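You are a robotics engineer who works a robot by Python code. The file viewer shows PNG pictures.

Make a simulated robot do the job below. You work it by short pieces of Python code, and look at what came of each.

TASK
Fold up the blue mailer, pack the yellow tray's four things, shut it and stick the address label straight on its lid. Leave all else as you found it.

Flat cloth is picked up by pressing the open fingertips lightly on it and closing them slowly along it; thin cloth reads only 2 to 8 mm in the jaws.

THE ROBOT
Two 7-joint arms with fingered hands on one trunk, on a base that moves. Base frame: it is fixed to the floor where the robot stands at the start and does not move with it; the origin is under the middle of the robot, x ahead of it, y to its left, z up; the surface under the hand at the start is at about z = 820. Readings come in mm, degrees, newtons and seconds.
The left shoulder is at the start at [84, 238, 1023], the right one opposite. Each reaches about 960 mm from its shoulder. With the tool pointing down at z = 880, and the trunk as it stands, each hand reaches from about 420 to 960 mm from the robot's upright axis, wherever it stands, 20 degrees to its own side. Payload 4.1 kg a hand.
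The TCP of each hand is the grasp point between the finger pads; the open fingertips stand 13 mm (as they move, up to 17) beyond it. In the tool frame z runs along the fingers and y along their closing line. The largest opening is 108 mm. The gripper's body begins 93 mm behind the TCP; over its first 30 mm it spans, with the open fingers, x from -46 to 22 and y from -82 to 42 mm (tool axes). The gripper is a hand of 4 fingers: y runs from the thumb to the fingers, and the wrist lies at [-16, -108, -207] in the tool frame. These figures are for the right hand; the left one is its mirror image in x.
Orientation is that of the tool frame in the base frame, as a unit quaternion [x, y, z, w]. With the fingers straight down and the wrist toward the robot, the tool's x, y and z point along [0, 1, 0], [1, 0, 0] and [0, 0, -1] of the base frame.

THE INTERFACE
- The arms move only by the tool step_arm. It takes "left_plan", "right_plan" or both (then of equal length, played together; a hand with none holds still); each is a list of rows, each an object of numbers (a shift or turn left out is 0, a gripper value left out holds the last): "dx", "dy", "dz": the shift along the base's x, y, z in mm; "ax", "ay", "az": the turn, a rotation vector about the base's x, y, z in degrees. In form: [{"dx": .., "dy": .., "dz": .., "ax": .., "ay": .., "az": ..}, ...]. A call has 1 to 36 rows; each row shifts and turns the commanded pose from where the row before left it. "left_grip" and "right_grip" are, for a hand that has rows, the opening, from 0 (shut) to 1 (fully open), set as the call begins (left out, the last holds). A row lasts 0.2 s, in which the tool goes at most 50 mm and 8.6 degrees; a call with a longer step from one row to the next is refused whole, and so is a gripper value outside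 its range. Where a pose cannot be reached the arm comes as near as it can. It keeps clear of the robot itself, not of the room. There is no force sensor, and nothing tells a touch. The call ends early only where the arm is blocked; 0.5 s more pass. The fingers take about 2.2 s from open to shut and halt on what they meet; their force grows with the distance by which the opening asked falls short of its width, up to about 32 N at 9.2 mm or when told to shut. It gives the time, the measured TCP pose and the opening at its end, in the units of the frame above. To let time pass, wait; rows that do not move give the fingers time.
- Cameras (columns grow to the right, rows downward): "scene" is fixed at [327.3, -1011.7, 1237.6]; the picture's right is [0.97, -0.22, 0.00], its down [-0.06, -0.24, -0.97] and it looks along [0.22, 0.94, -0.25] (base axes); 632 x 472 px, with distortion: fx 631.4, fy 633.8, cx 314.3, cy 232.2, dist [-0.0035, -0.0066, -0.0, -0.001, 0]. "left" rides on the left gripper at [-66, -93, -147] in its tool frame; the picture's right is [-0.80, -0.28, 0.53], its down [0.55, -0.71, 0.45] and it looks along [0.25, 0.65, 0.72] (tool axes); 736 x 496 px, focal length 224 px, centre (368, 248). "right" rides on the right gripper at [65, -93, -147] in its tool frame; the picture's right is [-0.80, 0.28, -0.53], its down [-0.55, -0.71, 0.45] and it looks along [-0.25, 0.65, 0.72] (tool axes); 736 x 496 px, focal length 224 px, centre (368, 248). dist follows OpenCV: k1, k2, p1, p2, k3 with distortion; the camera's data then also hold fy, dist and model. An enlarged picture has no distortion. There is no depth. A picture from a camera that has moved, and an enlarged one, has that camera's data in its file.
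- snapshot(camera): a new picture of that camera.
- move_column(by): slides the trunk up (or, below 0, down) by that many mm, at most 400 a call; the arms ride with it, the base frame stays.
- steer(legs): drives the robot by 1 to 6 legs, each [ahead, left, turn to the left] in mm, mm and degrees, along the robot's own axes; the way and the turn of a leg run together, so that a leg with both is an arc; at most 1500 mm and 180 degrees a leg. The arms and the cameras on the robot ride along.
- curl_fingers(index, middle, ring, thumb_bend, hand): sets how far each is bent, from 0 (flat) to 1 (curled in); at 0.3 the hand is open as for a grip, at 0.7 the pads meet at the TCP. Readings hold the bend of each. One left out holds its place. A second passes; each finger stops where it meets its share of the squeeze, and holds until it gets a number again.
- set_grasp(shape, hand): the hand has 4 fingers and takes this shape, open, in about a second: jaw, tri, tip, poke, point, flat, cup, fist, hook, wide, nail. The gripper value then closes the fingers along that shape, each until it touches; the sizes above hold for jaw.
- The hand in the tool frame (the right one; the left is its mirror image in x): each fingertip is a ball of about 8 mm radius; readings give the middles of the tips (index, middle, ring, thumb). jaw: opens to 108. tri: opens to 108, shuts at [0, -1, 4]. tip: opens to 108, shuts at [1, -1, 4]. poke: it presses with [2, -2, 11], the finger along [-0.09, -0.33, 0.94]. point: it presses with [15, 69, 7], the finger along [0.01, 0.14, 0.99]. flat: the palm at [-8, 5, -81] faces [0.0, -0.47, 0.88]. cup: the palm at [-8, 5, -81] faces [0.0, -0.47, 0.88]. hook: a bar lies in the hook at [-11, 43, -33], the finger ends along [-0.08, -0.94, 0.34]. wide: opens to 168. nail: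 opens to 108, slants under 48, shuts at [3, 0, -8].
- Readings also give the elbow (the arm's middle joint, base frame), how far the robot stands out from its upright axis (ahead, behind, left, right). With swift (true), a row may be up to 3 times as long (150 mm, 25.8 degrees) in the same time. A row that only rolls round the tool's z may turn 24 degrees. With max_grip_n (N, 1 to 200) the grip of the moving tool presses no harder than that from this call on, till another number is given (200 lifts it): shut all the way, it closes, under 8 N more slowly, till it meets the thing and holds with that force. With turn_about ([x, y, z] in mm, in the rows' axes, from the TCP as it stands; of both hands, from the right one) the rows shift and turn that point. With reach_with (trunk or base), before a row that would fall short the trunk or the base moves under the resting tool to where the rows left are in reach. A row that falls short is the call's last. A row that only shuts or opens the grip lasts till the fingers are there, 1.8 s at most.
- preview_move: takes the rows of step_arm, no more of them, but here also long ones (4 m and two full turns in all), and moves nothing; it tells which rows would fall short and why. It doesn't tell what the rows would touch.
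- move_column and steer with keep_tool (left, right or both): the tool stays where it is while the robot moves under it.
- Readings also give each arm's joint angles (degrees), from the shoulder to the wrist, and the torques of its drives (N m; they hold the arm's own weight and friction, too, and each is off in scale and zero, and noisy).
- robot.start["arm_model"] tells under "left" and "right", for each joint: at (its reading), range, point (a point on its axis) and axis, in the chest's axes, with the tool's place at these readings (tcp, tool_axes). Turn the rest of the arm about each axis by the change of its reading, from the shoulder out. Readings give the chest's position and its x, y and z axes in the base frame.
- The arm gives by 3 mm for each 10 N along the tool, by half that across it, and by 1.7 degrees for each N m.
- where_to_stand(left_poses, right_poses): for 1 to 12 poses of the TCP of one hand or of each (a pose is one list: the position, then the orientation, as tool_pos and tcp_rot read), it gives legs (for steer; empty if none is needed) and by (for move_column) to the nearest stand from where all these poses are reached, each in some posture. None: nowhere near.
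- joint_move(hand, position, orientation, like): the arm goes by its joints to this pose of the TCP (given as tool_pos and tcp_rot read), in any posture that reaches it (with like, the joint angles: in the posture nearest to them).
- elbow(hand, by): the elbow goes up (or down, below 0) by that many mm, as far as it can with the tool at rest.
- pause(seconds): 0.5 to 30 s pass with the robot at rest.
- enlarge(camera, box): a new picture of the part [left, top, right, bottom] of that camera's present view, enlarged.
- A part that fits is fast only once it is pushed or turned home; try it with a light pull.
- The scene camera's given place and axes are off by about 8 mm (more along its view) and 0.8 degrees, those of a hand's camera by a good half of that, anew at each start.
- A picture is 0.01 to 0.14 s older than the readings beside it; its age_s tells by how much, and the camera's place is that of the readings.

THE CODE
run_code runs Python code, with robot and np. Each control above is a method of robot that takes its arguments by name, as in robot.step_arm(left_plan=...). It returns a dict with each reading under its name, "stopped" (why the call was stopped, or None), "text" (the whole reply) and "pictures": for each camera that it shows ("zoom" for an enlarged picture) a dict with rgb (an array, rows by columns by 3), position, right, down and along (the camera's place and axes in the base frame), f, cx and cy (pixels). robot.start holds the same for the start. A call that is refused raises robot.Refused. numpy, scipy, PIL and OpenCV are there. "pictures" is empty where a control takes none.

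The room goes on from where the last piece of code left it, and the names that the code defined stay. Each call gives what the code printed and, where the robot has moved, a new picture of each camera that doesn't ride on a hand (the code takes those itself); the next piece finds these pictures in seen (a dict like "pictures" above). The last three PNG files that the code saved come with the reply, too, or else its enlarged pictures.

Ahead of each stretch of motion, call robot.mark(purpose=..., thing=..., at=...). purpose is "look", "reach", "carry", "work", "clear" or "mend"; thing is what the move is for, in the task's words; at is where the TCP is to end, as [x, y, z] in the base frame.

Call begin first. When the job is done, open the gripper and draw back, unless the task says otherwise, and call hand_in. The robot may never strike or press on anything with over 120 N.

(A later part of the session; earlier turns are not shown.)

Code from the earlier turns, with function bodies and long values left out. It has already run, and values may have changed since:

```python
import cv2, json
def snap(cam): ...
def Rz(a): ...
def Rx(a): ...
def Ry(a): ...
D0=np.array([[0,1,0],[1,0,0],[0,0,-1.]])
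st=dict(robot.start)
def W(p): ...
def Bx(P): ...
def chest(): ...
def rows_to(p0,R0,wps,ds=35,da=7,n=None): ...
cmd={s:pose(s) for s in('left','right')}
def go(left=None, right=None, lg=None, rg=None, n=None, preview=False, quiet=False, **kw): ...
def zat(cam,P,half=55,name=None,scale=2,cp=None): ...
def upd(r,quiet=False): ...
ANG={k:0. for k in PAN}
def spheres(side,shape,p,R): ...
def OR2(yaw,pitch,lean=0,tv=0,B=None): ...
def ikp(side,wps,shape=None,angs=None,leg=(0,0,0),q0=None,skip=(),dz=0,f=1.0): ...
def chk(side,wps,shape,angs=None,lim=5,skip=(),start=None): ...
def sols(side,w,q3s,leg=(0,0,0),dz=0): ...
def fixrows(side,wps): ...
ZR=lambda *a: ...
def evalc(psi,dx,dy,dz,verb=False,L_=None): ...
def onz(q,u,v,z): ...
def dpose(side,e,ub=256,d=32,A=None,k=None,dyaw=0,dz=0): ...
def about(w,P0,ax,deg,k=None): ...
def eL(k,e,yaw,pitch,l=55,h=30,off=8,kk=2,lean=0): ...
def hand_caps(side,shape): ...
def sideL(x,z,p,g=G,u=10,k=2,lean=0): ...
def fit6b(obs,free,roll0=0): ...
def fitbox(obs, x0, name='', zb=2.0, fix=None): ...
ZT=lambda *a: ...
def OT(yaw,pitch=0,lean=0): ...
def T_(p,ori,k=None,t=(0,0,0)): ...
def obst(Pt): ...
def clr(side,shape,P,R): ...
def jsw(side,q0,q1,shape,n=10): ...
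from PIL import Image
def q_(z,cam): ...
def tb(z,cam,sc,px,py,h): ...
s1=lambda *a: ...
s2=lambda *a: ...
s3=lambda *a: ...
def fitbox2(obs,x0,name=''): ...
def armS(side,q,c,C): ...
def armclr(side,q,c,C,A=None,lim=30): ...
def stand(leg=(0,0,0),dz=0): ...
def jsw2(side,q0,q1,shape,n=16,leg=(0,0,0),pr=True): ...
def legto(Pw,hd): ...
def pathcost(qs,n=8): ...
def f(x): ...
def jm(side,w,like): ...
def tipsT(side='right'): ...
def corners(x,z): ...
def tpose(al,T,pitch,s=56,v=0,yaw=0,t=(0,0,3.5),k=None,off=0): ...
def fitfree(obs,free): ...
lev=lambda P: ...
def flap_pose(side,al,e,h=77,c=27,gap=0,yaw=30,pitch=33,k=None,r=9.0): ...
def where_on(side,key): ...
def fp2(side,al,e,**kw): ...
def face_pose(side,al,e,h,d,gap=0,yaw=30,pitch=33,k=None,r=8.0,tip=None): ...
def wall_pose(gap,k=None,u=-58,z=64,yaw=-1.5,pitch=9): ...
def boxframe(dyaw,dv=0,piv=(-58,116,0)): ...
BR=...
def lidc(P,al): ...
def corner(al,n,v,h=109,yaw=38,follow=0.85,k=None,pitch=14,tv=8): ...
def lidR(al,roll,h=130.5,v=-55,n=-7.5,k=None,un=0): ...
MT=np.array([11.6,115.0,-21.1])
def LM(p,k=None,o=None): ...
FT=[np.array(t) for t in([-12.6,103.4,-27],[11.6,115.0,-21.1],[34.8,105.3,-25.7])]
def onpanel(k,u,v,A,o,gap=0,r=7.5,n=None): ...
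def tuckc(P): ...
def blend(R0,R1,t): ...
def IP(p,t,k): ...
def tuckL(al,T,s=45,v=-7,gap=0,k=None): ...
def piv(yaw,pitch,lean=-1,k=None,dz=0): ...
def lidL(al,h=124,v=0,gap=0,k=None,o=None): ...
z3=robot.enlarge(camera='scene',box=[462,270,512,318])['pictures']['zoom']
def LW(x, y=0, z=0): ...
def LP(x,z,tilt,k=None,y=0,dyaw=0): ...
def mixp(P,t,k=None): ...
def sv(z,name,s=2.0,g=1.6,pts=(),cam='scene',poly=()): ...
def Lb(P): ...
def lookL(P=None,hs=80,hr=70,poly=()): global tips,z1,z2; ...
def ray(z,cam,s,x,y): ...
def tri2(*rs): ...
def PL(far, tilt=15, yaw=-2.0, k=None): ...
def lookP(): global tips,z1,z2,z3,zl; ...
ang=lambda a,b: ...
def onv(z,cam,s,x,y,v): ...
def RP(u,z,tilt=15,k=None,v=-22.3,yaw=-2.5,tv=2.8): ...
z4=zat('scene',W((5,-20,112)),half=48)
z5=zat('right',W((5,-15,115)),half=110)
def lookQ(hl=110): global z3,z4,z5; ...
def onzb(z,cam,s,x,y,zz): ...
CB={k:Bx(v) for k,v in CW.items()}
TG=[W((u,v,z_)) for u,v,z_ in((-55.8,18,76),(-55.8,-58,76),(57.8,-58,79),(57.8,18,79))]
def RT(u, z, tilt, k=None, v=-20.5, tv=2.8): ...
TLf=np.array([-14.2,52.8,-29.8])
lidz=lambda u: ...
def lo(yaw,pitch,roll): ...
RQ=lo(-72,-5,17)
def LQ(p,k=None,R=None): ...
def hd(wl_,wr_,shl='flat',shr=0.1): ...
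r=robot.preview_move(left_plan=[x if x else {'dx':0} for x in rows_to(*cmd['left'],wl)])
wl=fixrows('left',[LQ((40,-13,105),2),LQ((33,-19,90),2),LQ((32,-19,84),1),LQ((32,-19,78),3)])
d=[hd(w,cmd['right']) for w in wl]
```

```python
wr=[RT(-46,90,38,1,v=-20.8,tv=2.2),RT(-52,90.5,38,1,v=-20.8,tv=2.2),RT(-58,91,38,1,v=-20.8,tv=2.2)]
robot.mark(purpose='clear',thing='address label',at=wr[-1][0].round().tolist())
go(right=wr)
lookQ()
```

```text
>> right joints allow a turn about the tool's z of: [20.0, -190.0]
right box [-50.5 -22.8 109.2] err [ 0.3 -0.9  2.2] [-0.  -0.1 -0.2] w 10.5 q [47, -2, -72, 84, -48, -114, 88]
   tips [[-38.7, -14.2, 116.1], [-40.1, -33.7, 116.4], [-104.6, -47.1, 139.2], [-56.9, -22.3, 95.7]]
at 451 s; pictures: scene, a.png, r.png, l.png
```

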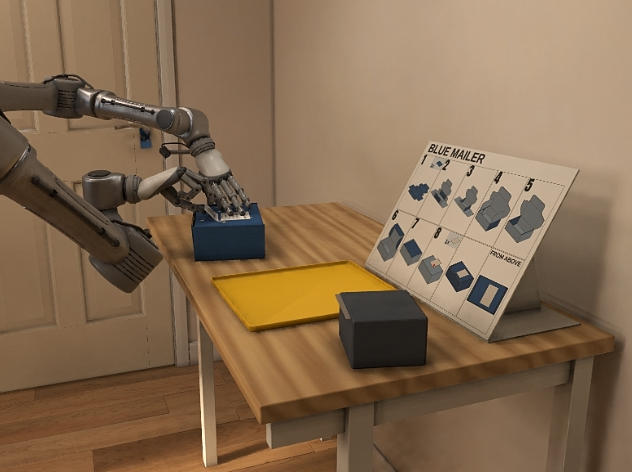

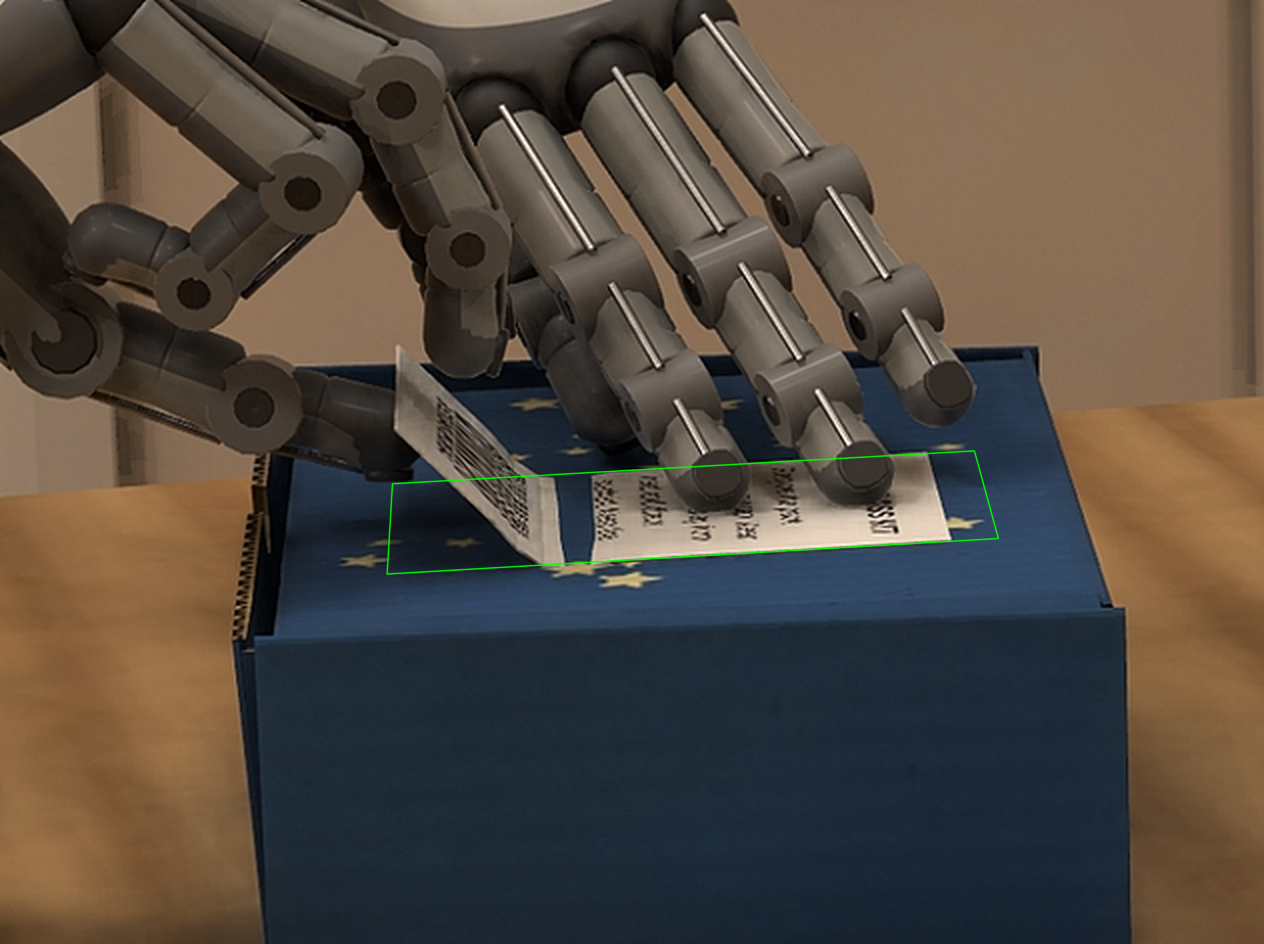

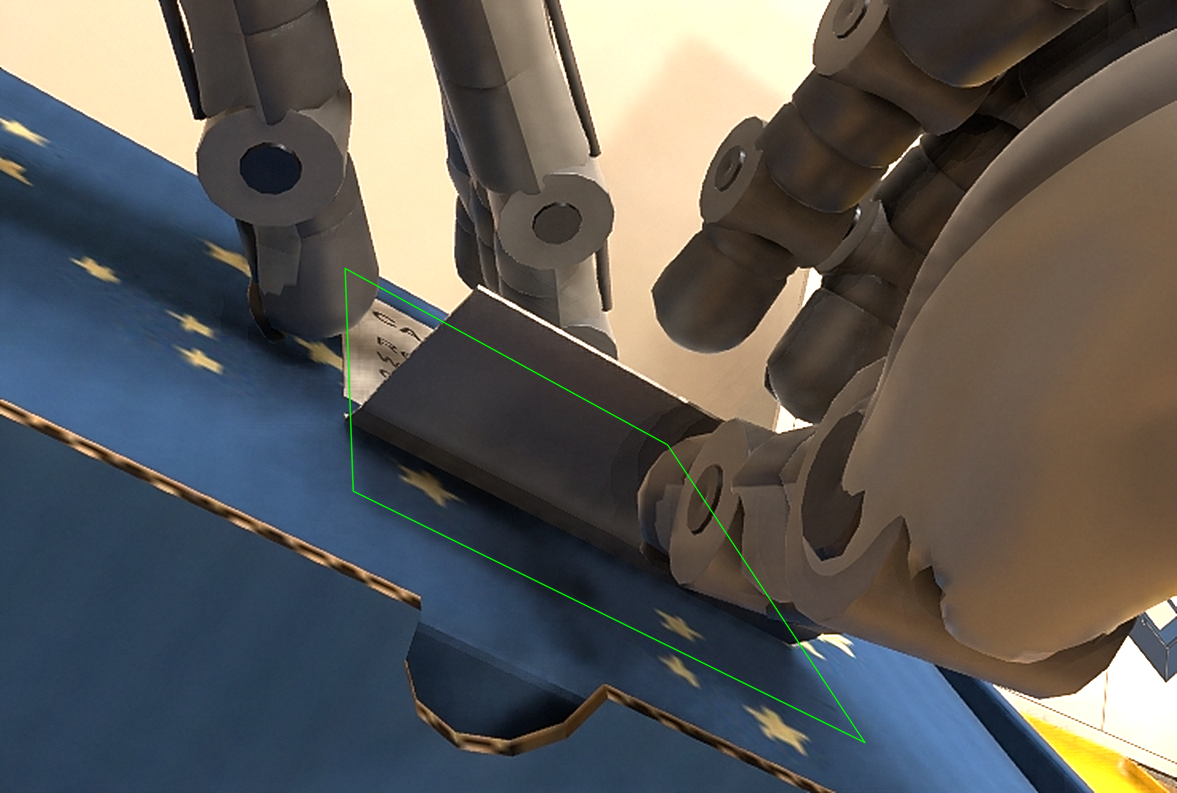

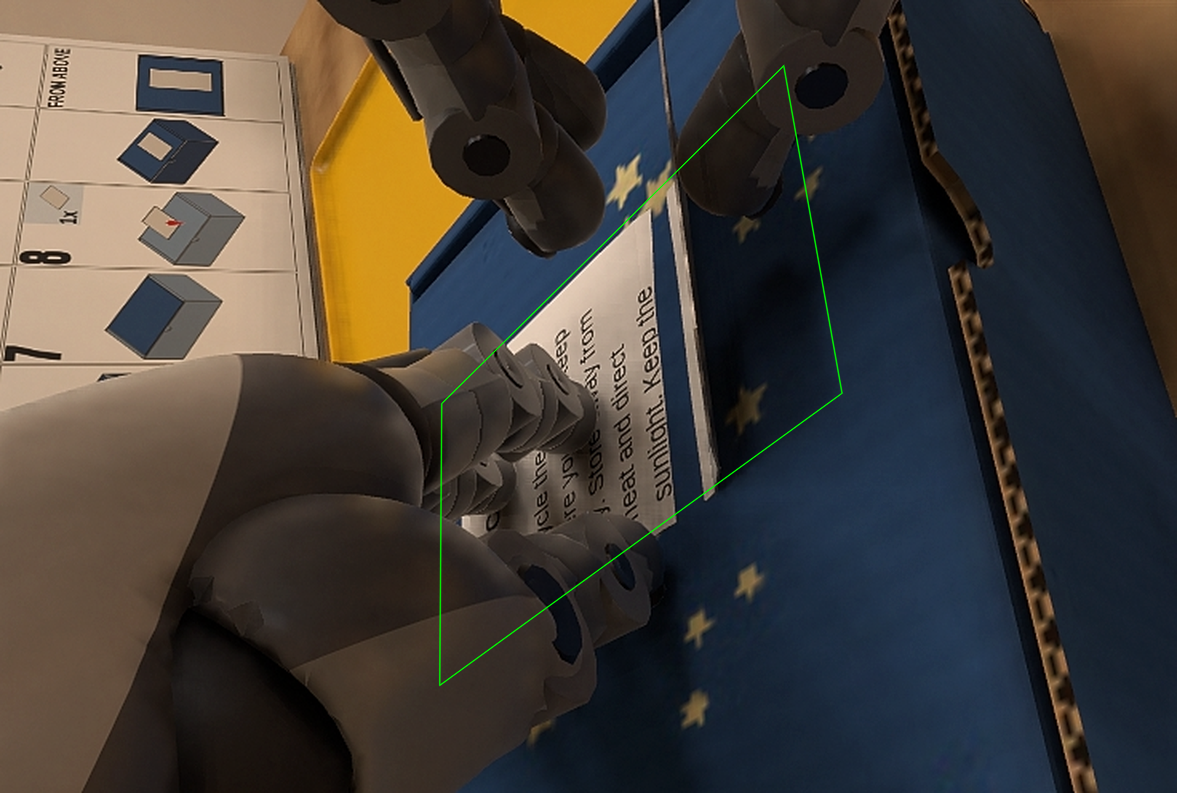

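```python
MR=np.array([-9.9,12.8,4.1])
def RM(p,yaw,tilt,k=None):
    R=OR2(yaw,90-tilt,0,0);w=(W(p)-R@MR,R);return w if k is None else w+(k,)
wr=fixrows('right',[RT(-66,91.5,38,1,v=-21,tv=2.2),RT(-76,92.5,38,1,v=-21.5,tv=2.2),RM((-78,-37,117),2,38,1),RM((-101,-40,104),8,38,2),RM((-104,-42,80),12,38,1),RM((-99,-42,68),12,38,1)])
push=[RM((-92,-42,68),12,38,1),RM((-86.8,-42,68),12,38,2)]
chk('right',wr+push,0.1,lim=6)
q=np.array(st['right_joint angles']);c,C=chest()
for w in (wr[3],wr[-1],push[-1]):
    print([(s,armclr('right',np.array(s[0],float),c,C,lim=60)) for s in sols('right',w,[-80,-70,-60]) if s[0][4]<0])
r=robot.preview_move(right_plan=[x if x else {'dx':0} for x in rows_to(*cmd['right'],wr+push)]);print(r['text'][:200])
```

```text
0 [-59 -22 107] wr 541 
1 [-69 -23 108] wr 538 
2 [-89 -27 109] wr 510 
3 [-113  -32   96] wr 488 
4 [-117  -35   72] wr 484 
5 [-112  -35   60] wr 492 
6 [-105  -35   60] wr 493 middle/F:2 ring/F:1 index/F:6
7 [-100  -35   60] wr 493 index/F:0 middle/F:-4 ring/F:-4 ring/lid:2 middle/T:2 ring/T:2 middle/lid:4
[(([43, 2, -80, 96, -50, -112, 84], 3, [-312, -384, 64]), ''), (([31, -3, -70, 95, -63, -100, 76], 15, [-376, -380, 22]), ''), (([19, -10, -60, 93, -75, -85, 70], 13, [-453, -362, -4]), '')]
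[(([38, 4, -80, 96, -53, -104, 86], 11, [-333, -411, 42]), ''), (([27, 0, -70, 94, -65, -92, 79], 23, [-396, -406, 6]), ''), (([15, -6, -60, 93, -76, -78, 74], 17, [-469, -387, -16]), '')]
[(([39, 5, -80, 95, -52, -104, 88], 11, [-323, -415, 48]), ''), (([28, 1, -70, 94, -63, -92, 80], 23, [-384, -410, 11]), ''), (([17, -5, -60, 93, -74, -79, 75], 18, [-454, -392, -13]), '')]
every row is in reach
right fingertips at the last pose, as now bent (base frame): [[353.0, 444.0, 889.0], [356.0, 424.0, 890.0], [297.0, 399.0, 913.0], [338.0, 432.0, 869.0]]
at 451 s; pictures: scene
```

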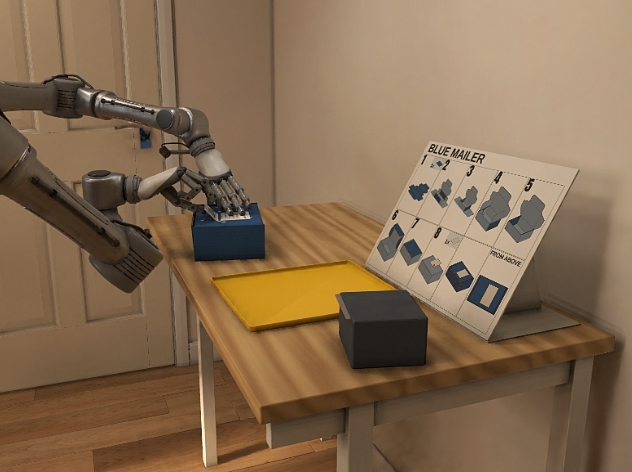

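```python
robot.mark(purpose='mend',thing='blue mailer front wall',at=wr[-1][0].round().tolist())
go(right=wr)
z4=zat('scene',W((-20,-20,80)),half=62);sv(z4,'a.png',2.0,1.2,[],'scene',[TG])
z3=zat('left',W((-30,-20,80)),half=110);sv(z3,'l.png',1.6,1.2,[],'left',[TG])
```

```text
>> right joints allow a turn about the tool's z of: [30.0, -270.0]
right box [-111.6  -33.8   60.9] err [0.3 0.8 0.5] [-0.2  0.2 -0.2] w 10.5 q [34, 3, -76, 96, -57, -101, 83]
   tips [[-102.7, -22.1, 67.4], [-98.7, -41.2, 68.4], [-157.2, -70.8, 92.2], [-117.9, -35.6, 47.5]]
at 453 s; pictures: scene, a.png, l.png
```

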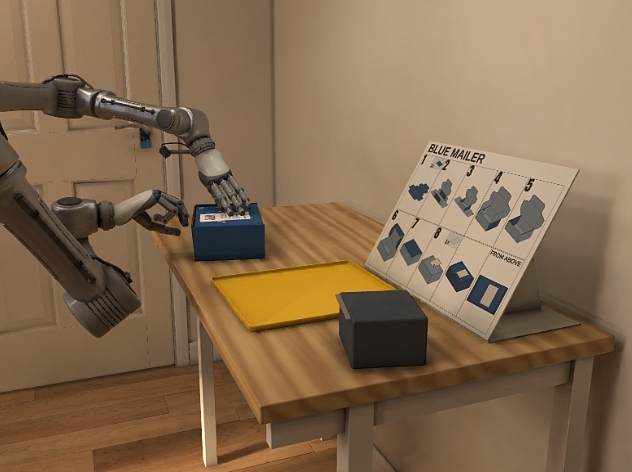

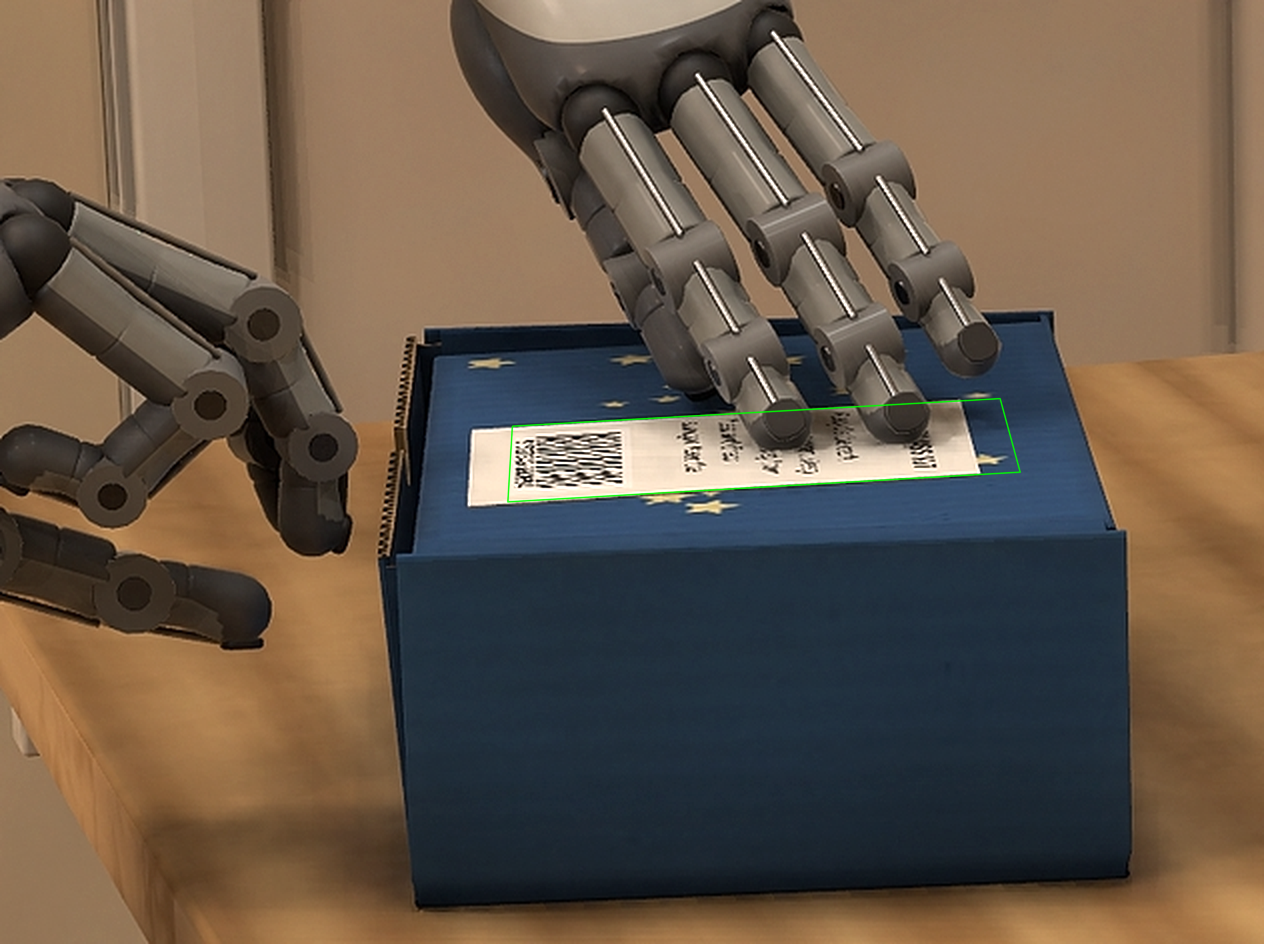

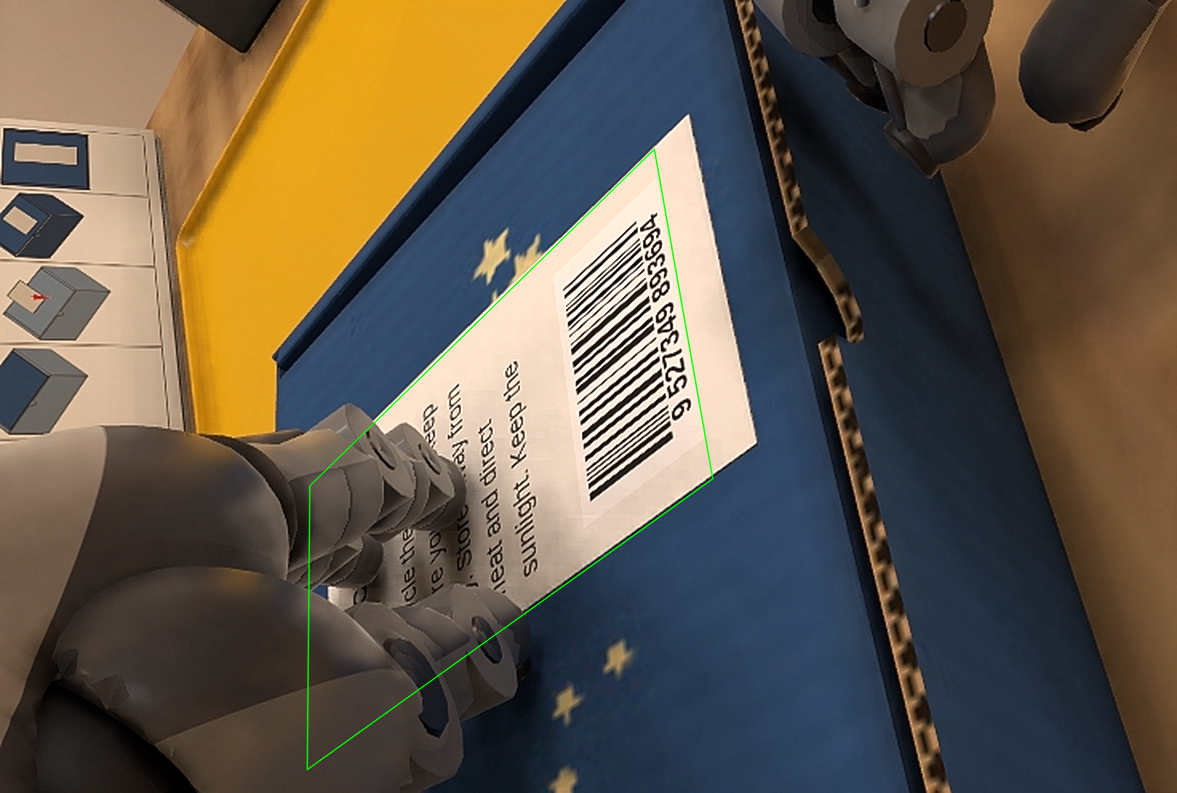

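```python
push=[RM((-92,-42,68),12,38,1),RM((-86.2,-42,68),12,38,2)]
robot.mark(purpose='mend',thing='blue mailer front wall',at=push[-1][0].round().tolist())
go(right=push)
z4=zat('scene',W((-20,-20,80)),half=62);sv(z4,'a.png',2.0,1.2,[],'scene',[TG])
z3=zat('left',W((-30,-20,80)),half=110);sv(z3,'l.png',1.6,1.2,[],'left',[TG])
```

```text
>> right joints allow a turn about the tool's z of: [30.0, -270.0]
right box [-99.  -35.7  62.1] err [ 0.1 -1.1  1.7] [-0.2  0.2 -0.2] w 10.4 q [34, 4, -75, 95, -57, -99, 83]
   tips [[-90.1, -24.0, 68.6], [-87.1, -42.9, 69.0], [-144.6, -72.7, 93.4], [-105.3, -37.5, 48.7]]
at 454 s; pictures: scene, a.png, l.png
```

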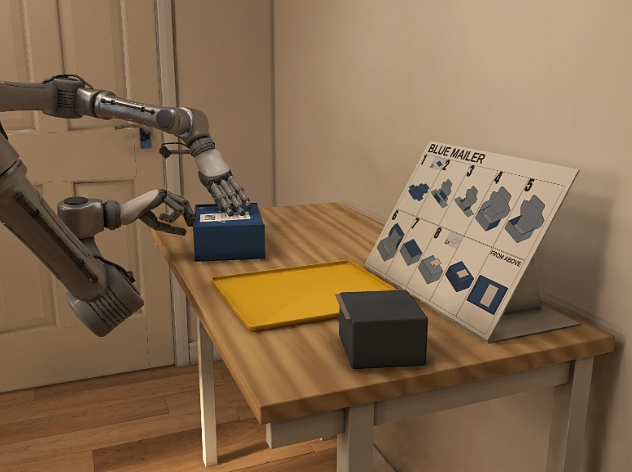

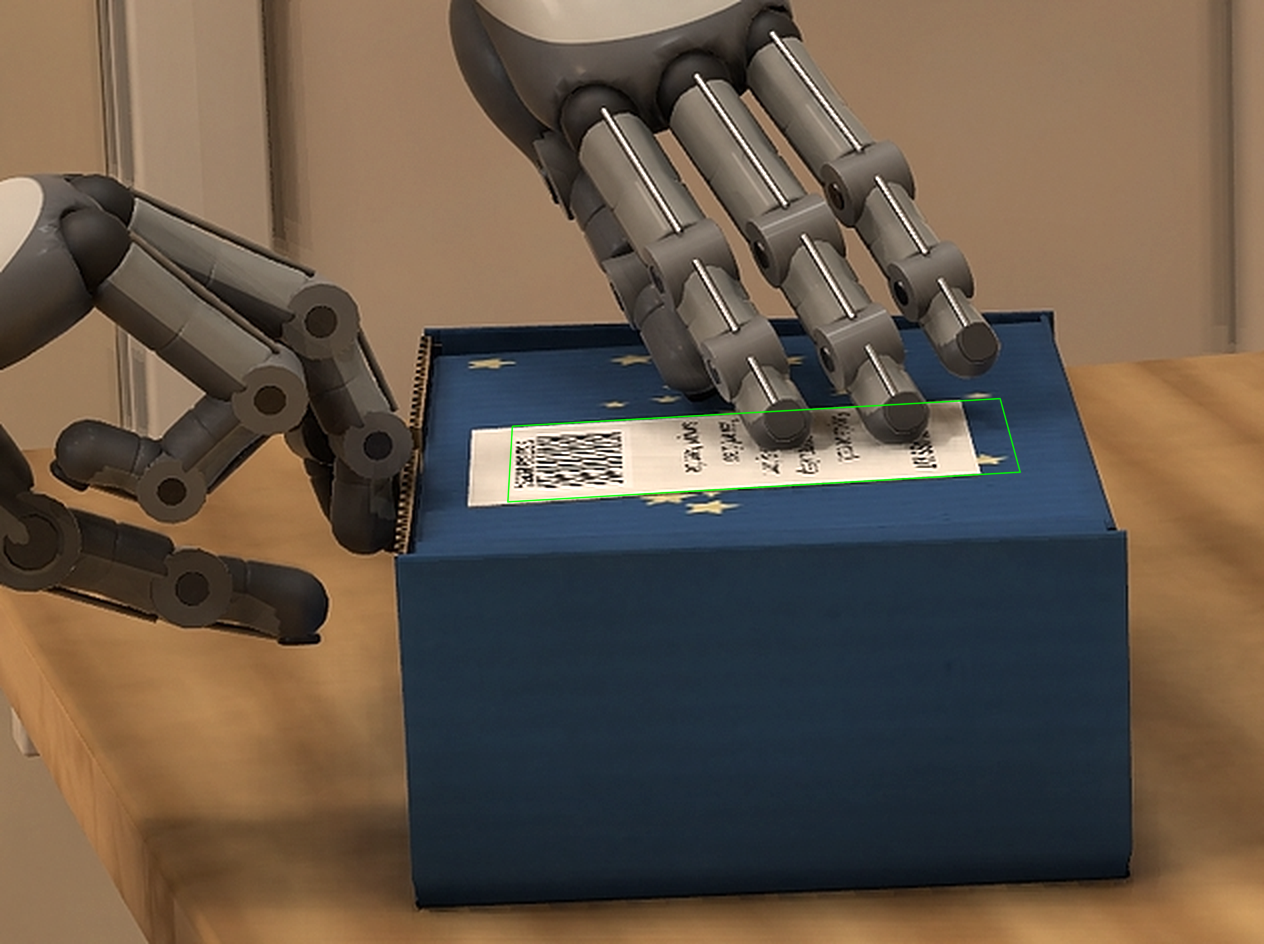

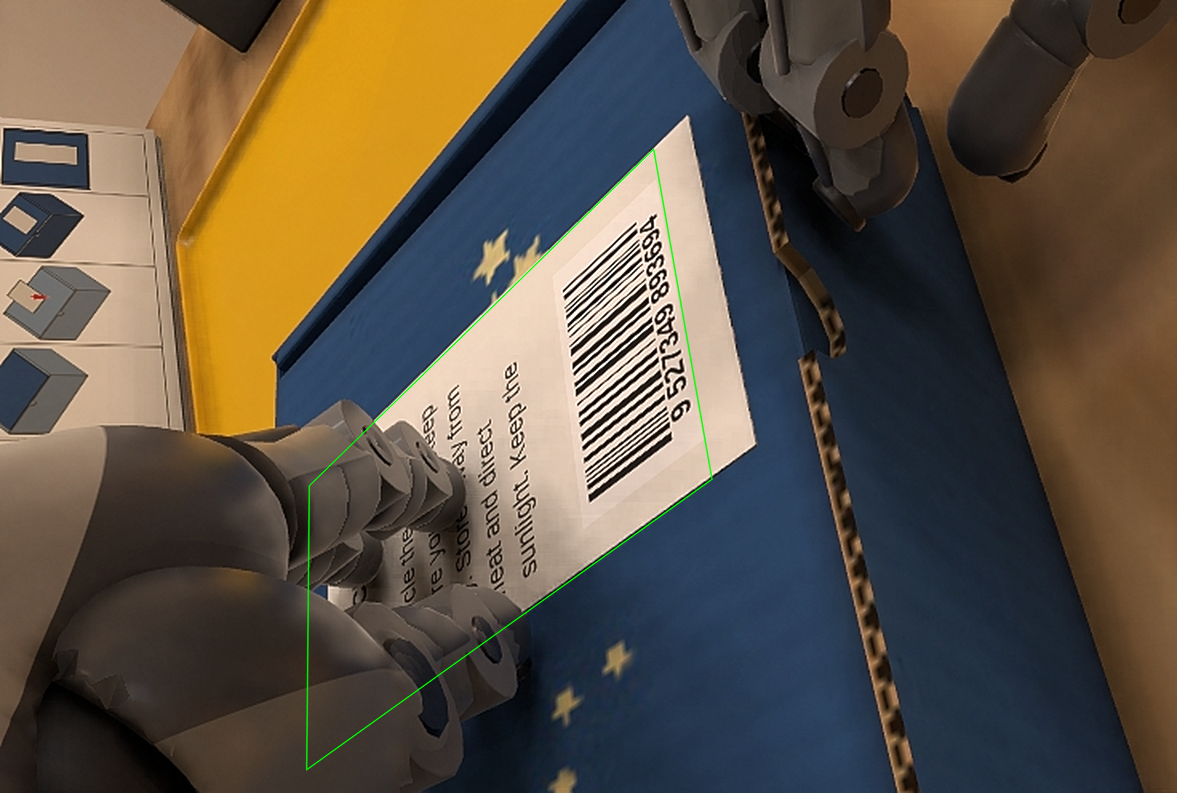

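```python
for pitch in(-10,-13):
    for roll in(18,21):
        R=lo(-72,pitch,roll);P=np.array([BR.T@R@(t-MT) for t in FT+[TLf]]);print(pitch,roll,[(round(a[0]),round(a[1]),round(float(a[2]-0.029*a[0]),1)) for a in P])
RQ2=lo(-72,-12,20)
def dab(u,v,depth=10):
    z=lidz(u)+8
    return [LQ((u,v,z+6),2,RQ2),LQ((u,v,z-depth),2,RQ2),LQ((u,v,z-depth),1,RQ2),LQ((u,v,z+6),1,RQ2)]
wl=[LQ((32,-20,92),1,lo(-72,-7,18))]+dab(30,-41)+dab(-32,-41)+dab(-32,-1)+dab(30,-1)
wl=fixrows('left',wl);print(sum(w[2] for w in wl))
ANG.update(F=89.7,lid=90.3)
chk('left',wl[5:13],'flat',lim=2,start=wl[4][:2],skip=('T','dL','dR'))
wr=fixrows('right',[RM((-104,-44,72),12,38,1),RM((-125,-70,110),14,38,2),RM((-150,-150,175),20,38,3)])
r=go(left=wl,right=wr,preview=True)
```

```text
-10 18 [(-27, 2, 0.8), (0, 0, 0.0), (16, 15, 12.6), (-47, 47, 11.8)]
-10 21 [(-27, 2, -0.6), (0, 0, 0.0), (16, 14, 13.7), (-48, 47, 10.2)]
-13 18 [(-27, 2, 1.3), (0, 0, 0.0), (16, 14, 13.0), (-48, 46, 14.8)]
-13 21 [(-27, 2, -0.1), (0, 0, 0.0), (16, 14, 14.1), (-49, 46, 13.1)]
25
0 [-80  66  89] wr 472 
1 [-80  66  73] wr 474 index/lid:-8 middle/lid:-8 thumb/F:0
2 [-80  66  73] wr 474 thumb/F:0 index/lid:-8 middle/lid:-8
3 [-80  66  89] wr 472 index/lid:-4 middle/lid:-4
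4 [-80 106  89] wr 489 
5 [-80 106  73] wr 491 index/lid:-8 middle/lid:-8 thumb/F:-2
6 [-80 106  73] wr 491 thumb/F:-2 index/lid:-8 middle/lid:-8
7 [-80 106  89] wr 489 index/lid:-4 middle/lid:-4
every row is in reach
left fingertips at the last pose, as now bent (base frame): [[447.0, 461.0, 911.0], [474.0, 458.0, 913.0], [492.0, 471.0, 927.0], [430.0, 507.0, 924.0]]
right fingertips at the last pose, as now bent (base frame): [[280.0, 340.0, 996.0], [286.0, 321.0, 996.0], [231.0, 287.0, 1021.0], [267.0, 326.0, 976.0]]
at 454 s; pictures: scene
```

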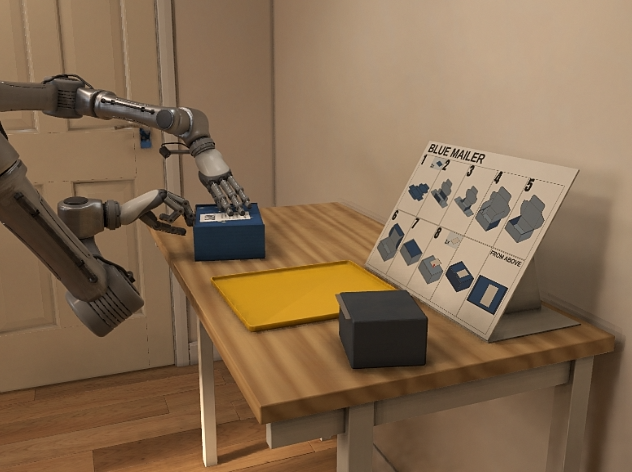

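```python
RQ2=lo(-72,-17,22.5)
P=np.array([BR.T@RQ2@(t-MT) for t in FT+[TLf]]);print([(round(a[0]),round(a[1]),round(float(a[2]-0.029*a[0]),1)) for a in P])
def dab(u,v,depth=9.5):
    z=lidz(u)+8
    return [LQ((u,v,z+9),2,RQ2),LQ((u,v,z-depth),2,RQ2),LQ((u,v,z-depth),1,RQ2),LQ((u,v,z+9),2,RQ2)]
wl=fixrows('left',[LQ((32,-19.5,86),1),LQ((32,-21,95),1,lo(-72,-8,18.5))]+dab(30,-41)+dab(-31,-41)+dab(-31,-1)+dab(30,-1))
chk('left',wl[6:14],'flat',lim=2,start=wl[5][:2],skip=('T','dL','dR'))
r=go(left=wl,right=wr,preview=True)
```

```text
[(-27, 1, -0.1), (0, 0, 0.0), (15, 13, 15.1), (-50, 44, 16.1)]
0 [-82  65 101] wr 456 
1 [-82  65  82] wr 458 index/lid:-8 middle/lid:-9
2 [-82  65  82] wr 458 index/lid:-8 middle/lid:-9
3 [-82  65 101] wr 456 index/lid:-3 middle/lid:-2
4 [-82 105 101] wr 471 
5 [-82 105  82] wr 473 index/lid:-8 middle/lid:-9 thumb/F:2
6 [-82 105  82] wr 473 thumb/F:2 index/lid:-8 middle/lid:-9
7 [-82 105 101] wr 471 index/lid:-3 middle/lid:-2
every row is in reach
left fingertips at the last pose, as now bent (base frame): [[447.0, 460.0, 914.0], [474.0, 458.0, 916.0], [491.0, 470.0, 931.0], [428.0, 504.0, 930.0]]
right fingertips at the last pose, as now bent (base frame): [[280.0, 340.0, 996.0], [286.0, 321.0, 996.0], [231.0, 287.0, 1021.0], [267.0, 326.0, 976.0]]
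at 454 s; pictures: scene
```

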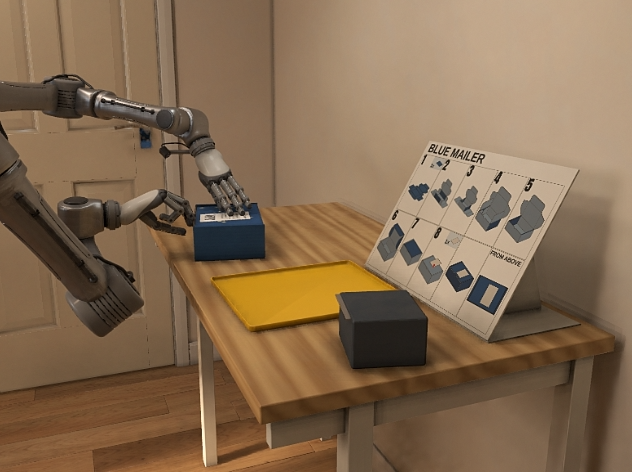

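```python
robot.mark(purpose='work',thing='address label',at=wl[8][0].round().tolist())
go(left=wl[:9],right=wr)
z4=zat('scene',W((-10,-20,80)),half=62);sv(z4,'a.png',2.0,1.2,[],'scene',[TG])
```

```text
>> left joints allow a turn about the tool's z of: [150.0, -120.0]
  >> right joints allow a turn about the tool's z of: [40.0, -40.0]
left box [-81.3  64.4  85.8] err [ 0.7 -0.2  3.3] [-1.3 -0.8 -0.2] w 103.7 q [73, 66, -80, 125, 67, -50, -16]
   tips [[-55.8, -42.0, 80.9], [-30.0, -41.6, 82.7], [-15.7, -27.6, 97.5], [-80.3, 2.2, 93.8]]
right box [-163.5 -144.8  169.4] err [ 0.3 -0.3  2. ] [-0.1  0.   0.1] w 10.5 q [27, 9, -75, 130, -63, -102, 58]
   tips [[-156.4, -132.0, 175.9], [-149.8, -151.0, 177.1], [-203.4, -188.1, 200.5], [-169.4, -147.5, 155.9]]
at 457 s; pictures: scene, a.png
```

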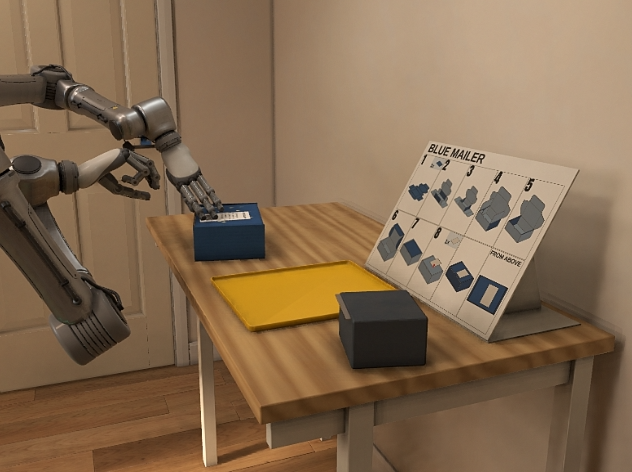

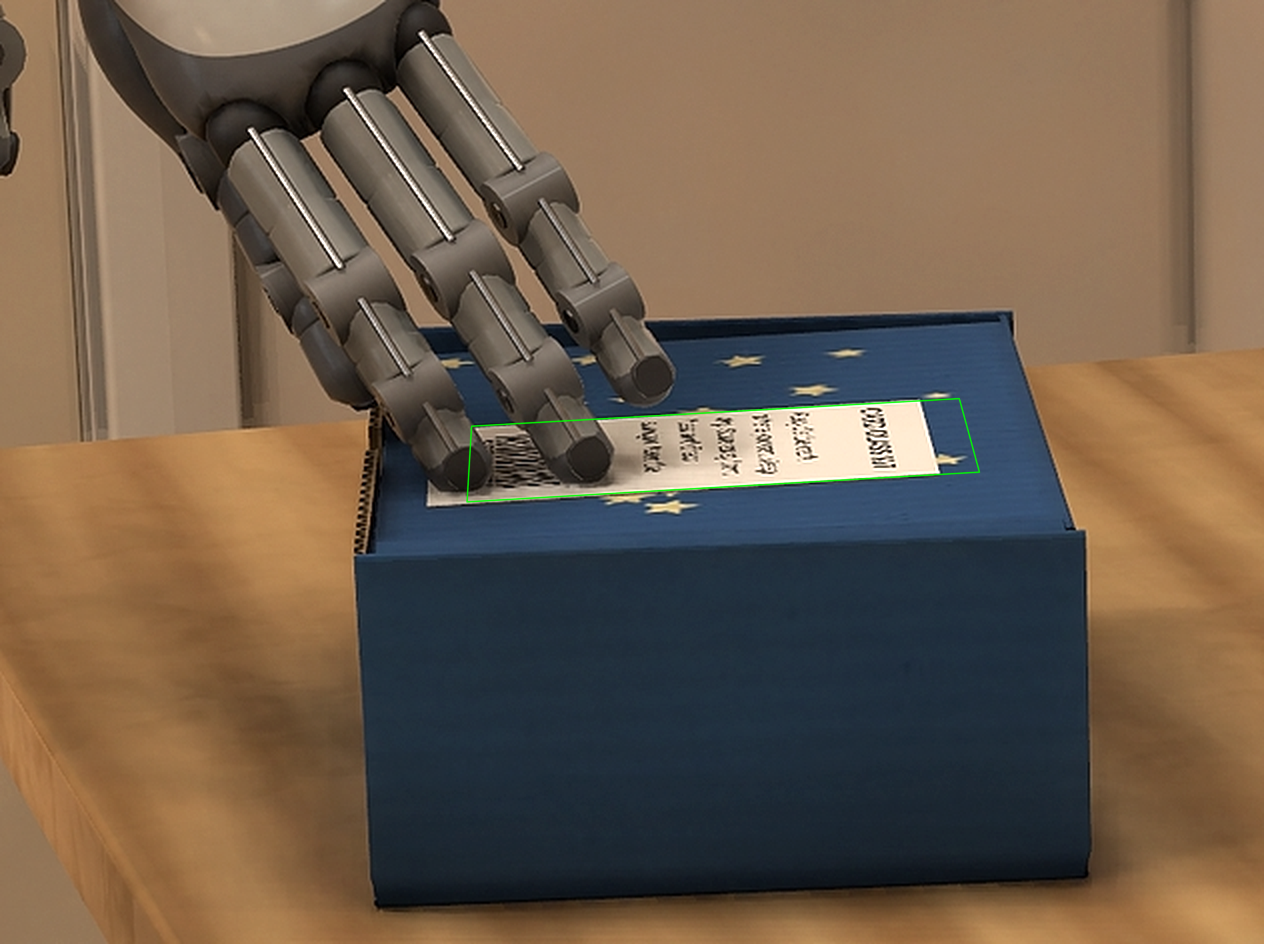

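```python
robot.mark(purpose='work',thing='address label',at=wl[-1][0].round().tolist())
go(left=wl[9:])
wl2=fixrows('left',[LQ((24,25,135),2,lo(-70,-15,18)),LQ((-30,130,215),4,lo(-60,-12,8))])
q=ikp('left',wl2)
r=robot.preview_move(left_plan=[x if x else {'dx':0} for x in rows_to(*cmd['left'],wl2)]);print(r['text'][:60])
if r['text'].startswith('every row'):
    robot.mark(purpose='clear',thing='blue mailer',at=wl2[-1][0].round().tolist())
    go(left=wl2,right=[cmd['right']+(sum(w[2] for w in wl2),)],rg=1.0)
    z4=zat('scene',W((0,-10,60)),half=85);sv(z4,'a.png',2.0,1.3,[],'scene',[])
    z3=zat('left',W((0,0,70)),half=150);sv(z3,'l.png',1.6,1.2,[],'left',[])
    z5=zat('right',W((0,0,60)),half=150);sv(z5,'r.png',1.6,1.3,[],'right',[])
```

```text
>> left joints allow a turn about the tool's z of: [180.0, -190.0]
left box [-20.3 104.9 102.9] err [0.7 0.4 0.1] [ 0.  -0.1 -0.1] w 103.7 q [77, 62, -80, 111, 78, -51, -29]
   tips [[3.5, 0.9, 93.1], [29.2, 4.9, 91.2], [45.7, 12.9, 111.5], [-19.0, 42.6, 109.4]]
[-29 130 140] [ 70  61 -62 106  87 -64 -37] e 0.0 mg 38 elbT [-392.  294.  349.] 
[-99 225 217] [ 71  72 -53  99 106 -77 -42] e 0.0 mg 38 elbT [-446.  328.  388.] 
every row is in reach
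left fingertips at the last pose, as n
  >> left joints allow a turn about the tool's z of: [140.0, -190.0]
  >> right joints allow a turn about the tool's z of: [40.0, -40.0]
left box [-100.4  225.4  217.7] err [-1.6  0.1  1.1] [-0.2 -0.3 -0.2] w 103.7 q [82, 76, -70, 100, 112, -68, -44]
   tips [[-58.7, 126.7, 220.3], [-34.9, 134.3, 212.5], [-17.1, 148.8, 227.4], [-85.8, 166.6, 233.9]]
right box [-163.4 -144.7  169.4] err [ 0.4 -0.2  2. ] [-0.1  0.   0.1] w 104.1 q [27, 9, -75, 130, -63, -102, 58]
   tips [[-130.1, -122.9, 213.2], [-122.7, -138.8, 214.2], [-203.3, -188.0, 200.5], [-193.7, -163.5, 120.1]]
at 462 s; pictures: scene, a.png, l.png, r.png
```

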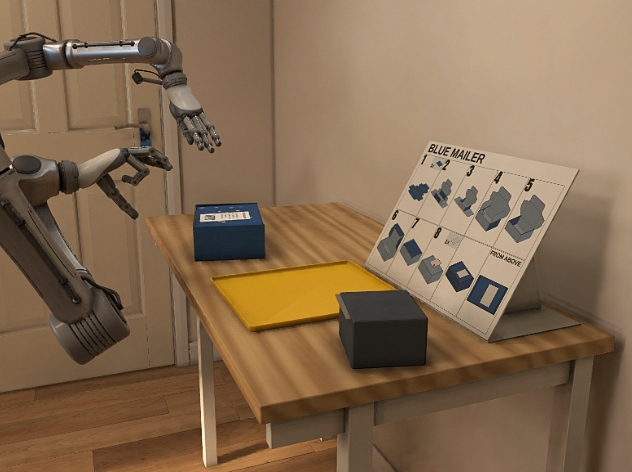

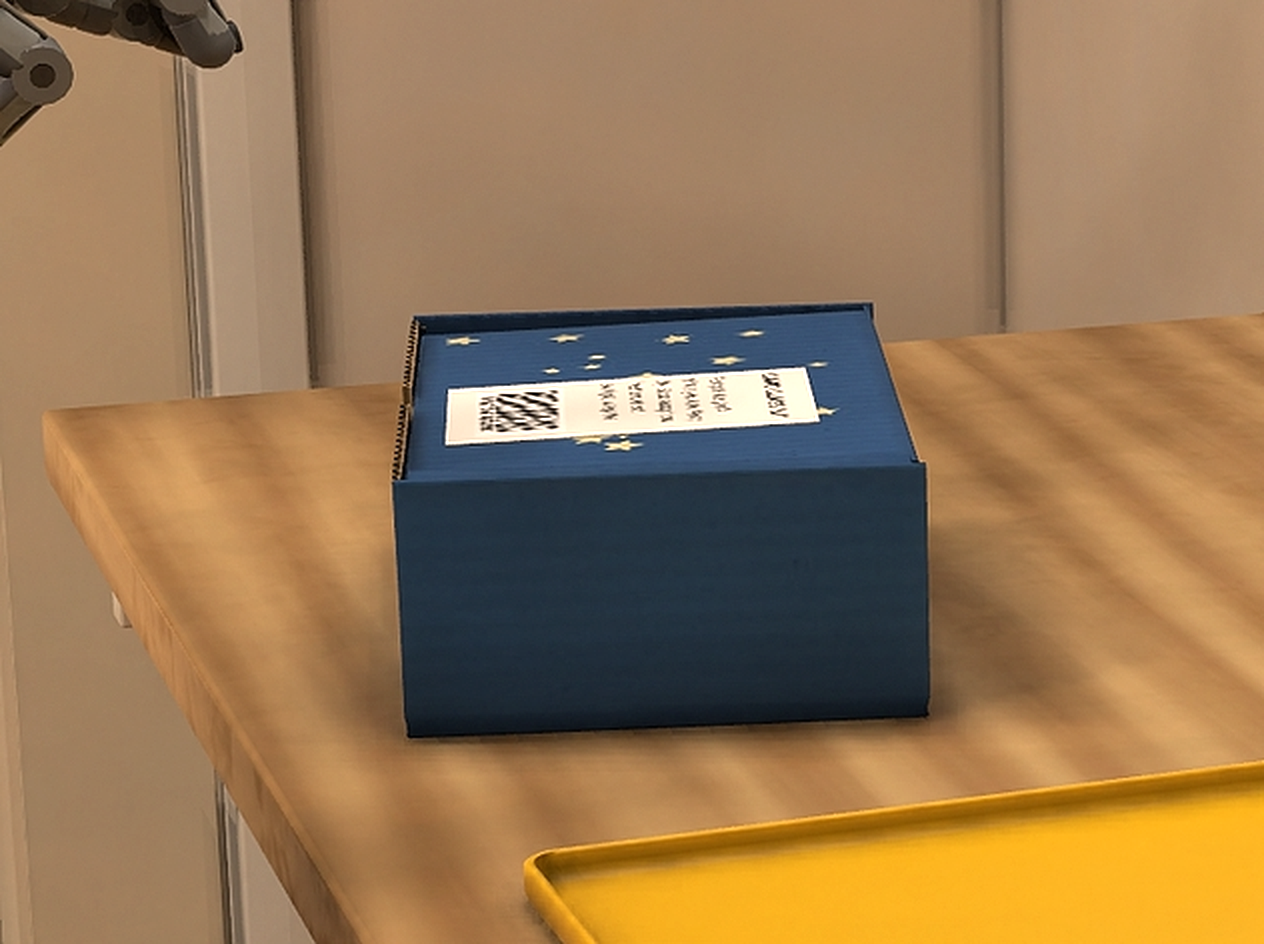

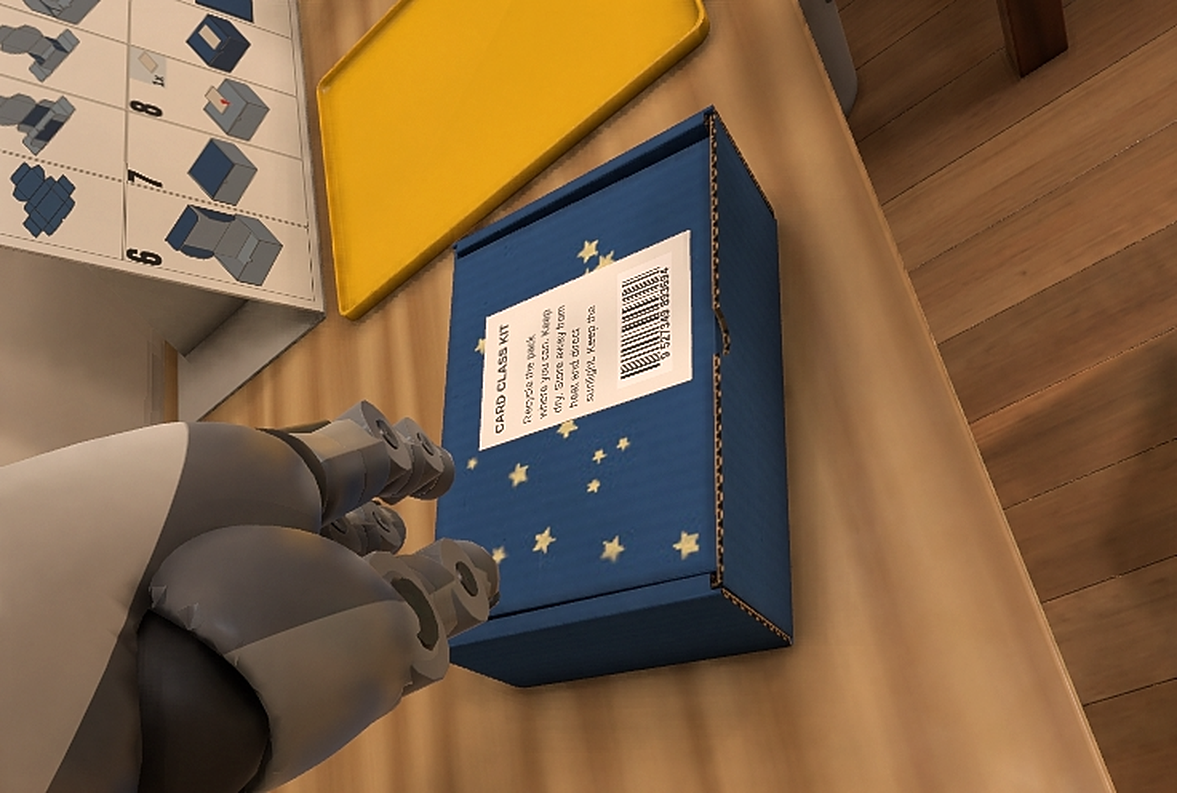

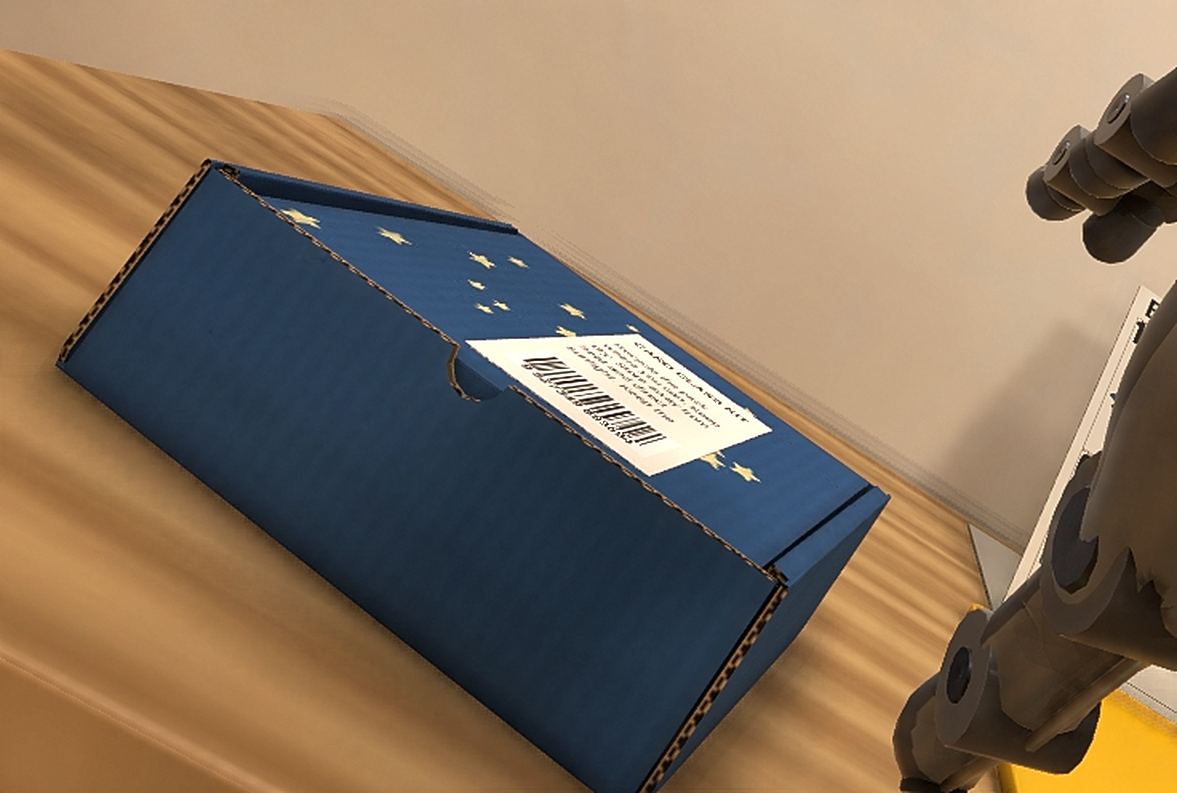

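```python
Lc={}
for n,rs in dict(NL=[ray(z3,'left',1.6,692,380),ray(z4,'scene',2,448,390),ray(z5,'right',1.6,467,341)],NR=[ray(z3,'left',1.6,690,230),ray(z4,'scene',2,445,445),ray(z5,'right',1.6,649,476)],
  FR=[ray(z3,'left',1.6,487,317),ray(z4,'scene',2,819,422),ray(z5,'right',1.6,772,430)],FL=[ray(z3,'left',1.6,479,450),ray(z4,'scene',2,805,368),ray(z5,'right',1.6,641,334)],
  bFL=[ray(z3,'left',1.6,721,588),ray(z4,'scene',2,414,316),ray(z5,'right',1.6,206,159)],bFR=[ray(z3,'left',1.6,712,106),ray(z4,'scene',2,393,482),ray(z5,'right',1.6,790,583)],
  bBR=[ray(z3,'left',1.6,453,244),ray(z4,'scene',2,926,463),ray(z5,'right',1.6,891,496)],bBL=[ray(z4,'scene',2,873,303),ray(z5,'right',1.6,516,225)]).items():
    P,e=tri2(*rs);Lc[n]=Bx(P);print(n,Lc[n].round(1),round(e,1))
an=lambda a,b:np.degrees(np.arctan2(*(Lc[b]-Lc[a])[1::-1]))
la=np.mean([an('NL','FL'),an('NR','FR'),an('NR','NL')-90,an('FR','FL')-90]);ba=np.mean([an('bFL','bBL'),an('bFR','bBR'),an('bFR','bFL')-90,an('bBR','bBL')-90])
print('label',la,'box',ba,'centre',np.mean([Lc[k] for k in('NL','NR','FL','FR')],0)-np.mean([Lc[k] for k in('bFL','bFR','bBL','bBR')],0))
a0=z4['rgb'].astype(float)
upd(robot.pause(seconds=4))
z4b=zat('scene',W((0,-10,60)),half=85);sv(z4b,'a.png',2.0,1.3,[],'scene',[])
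print('change',np.percentile(np.abs(cv2.GaussianBlur(a0,(0,0),1.5)-cv2.GaussianBlur(z4b['rgb'].astype(float),(0,0),1.5)).max(2)[140:380,180:480],[50,99,100]))
s0=robot.start['pictures']['scene']['rgb'];s1=snap('scene')['rgb']
Image.fromarray(np.clip(np.hstack([s0,s1])*1.3,0,255).astype(np.uint8)).save('b.png')
```

```text
NL [-64.1  17.5  74.8] 1.0
NR [-63.7 -58.4  74.7] 1.0
FR [ 49.9 -58.   78.4] 1.0
FL [49.8 17.6 78.7] 1.2
bFL [-77.9 116.2  78.5] 0.9
bFR [ -77.  -116.1   78.4] 1.4
bBR [  78.1 -116.4   78.2] 1.3
bBL [ 77.1 112.6  79.6] 0.0
label 0.16003820551376902 box -0.2317913110545411 centre [ -7.09184981 -19.39740884  -2.02398347]
change [0.4645936  1.76473227 3.10377853]
at 466 s; pictures: scene, a.png, b.png
```

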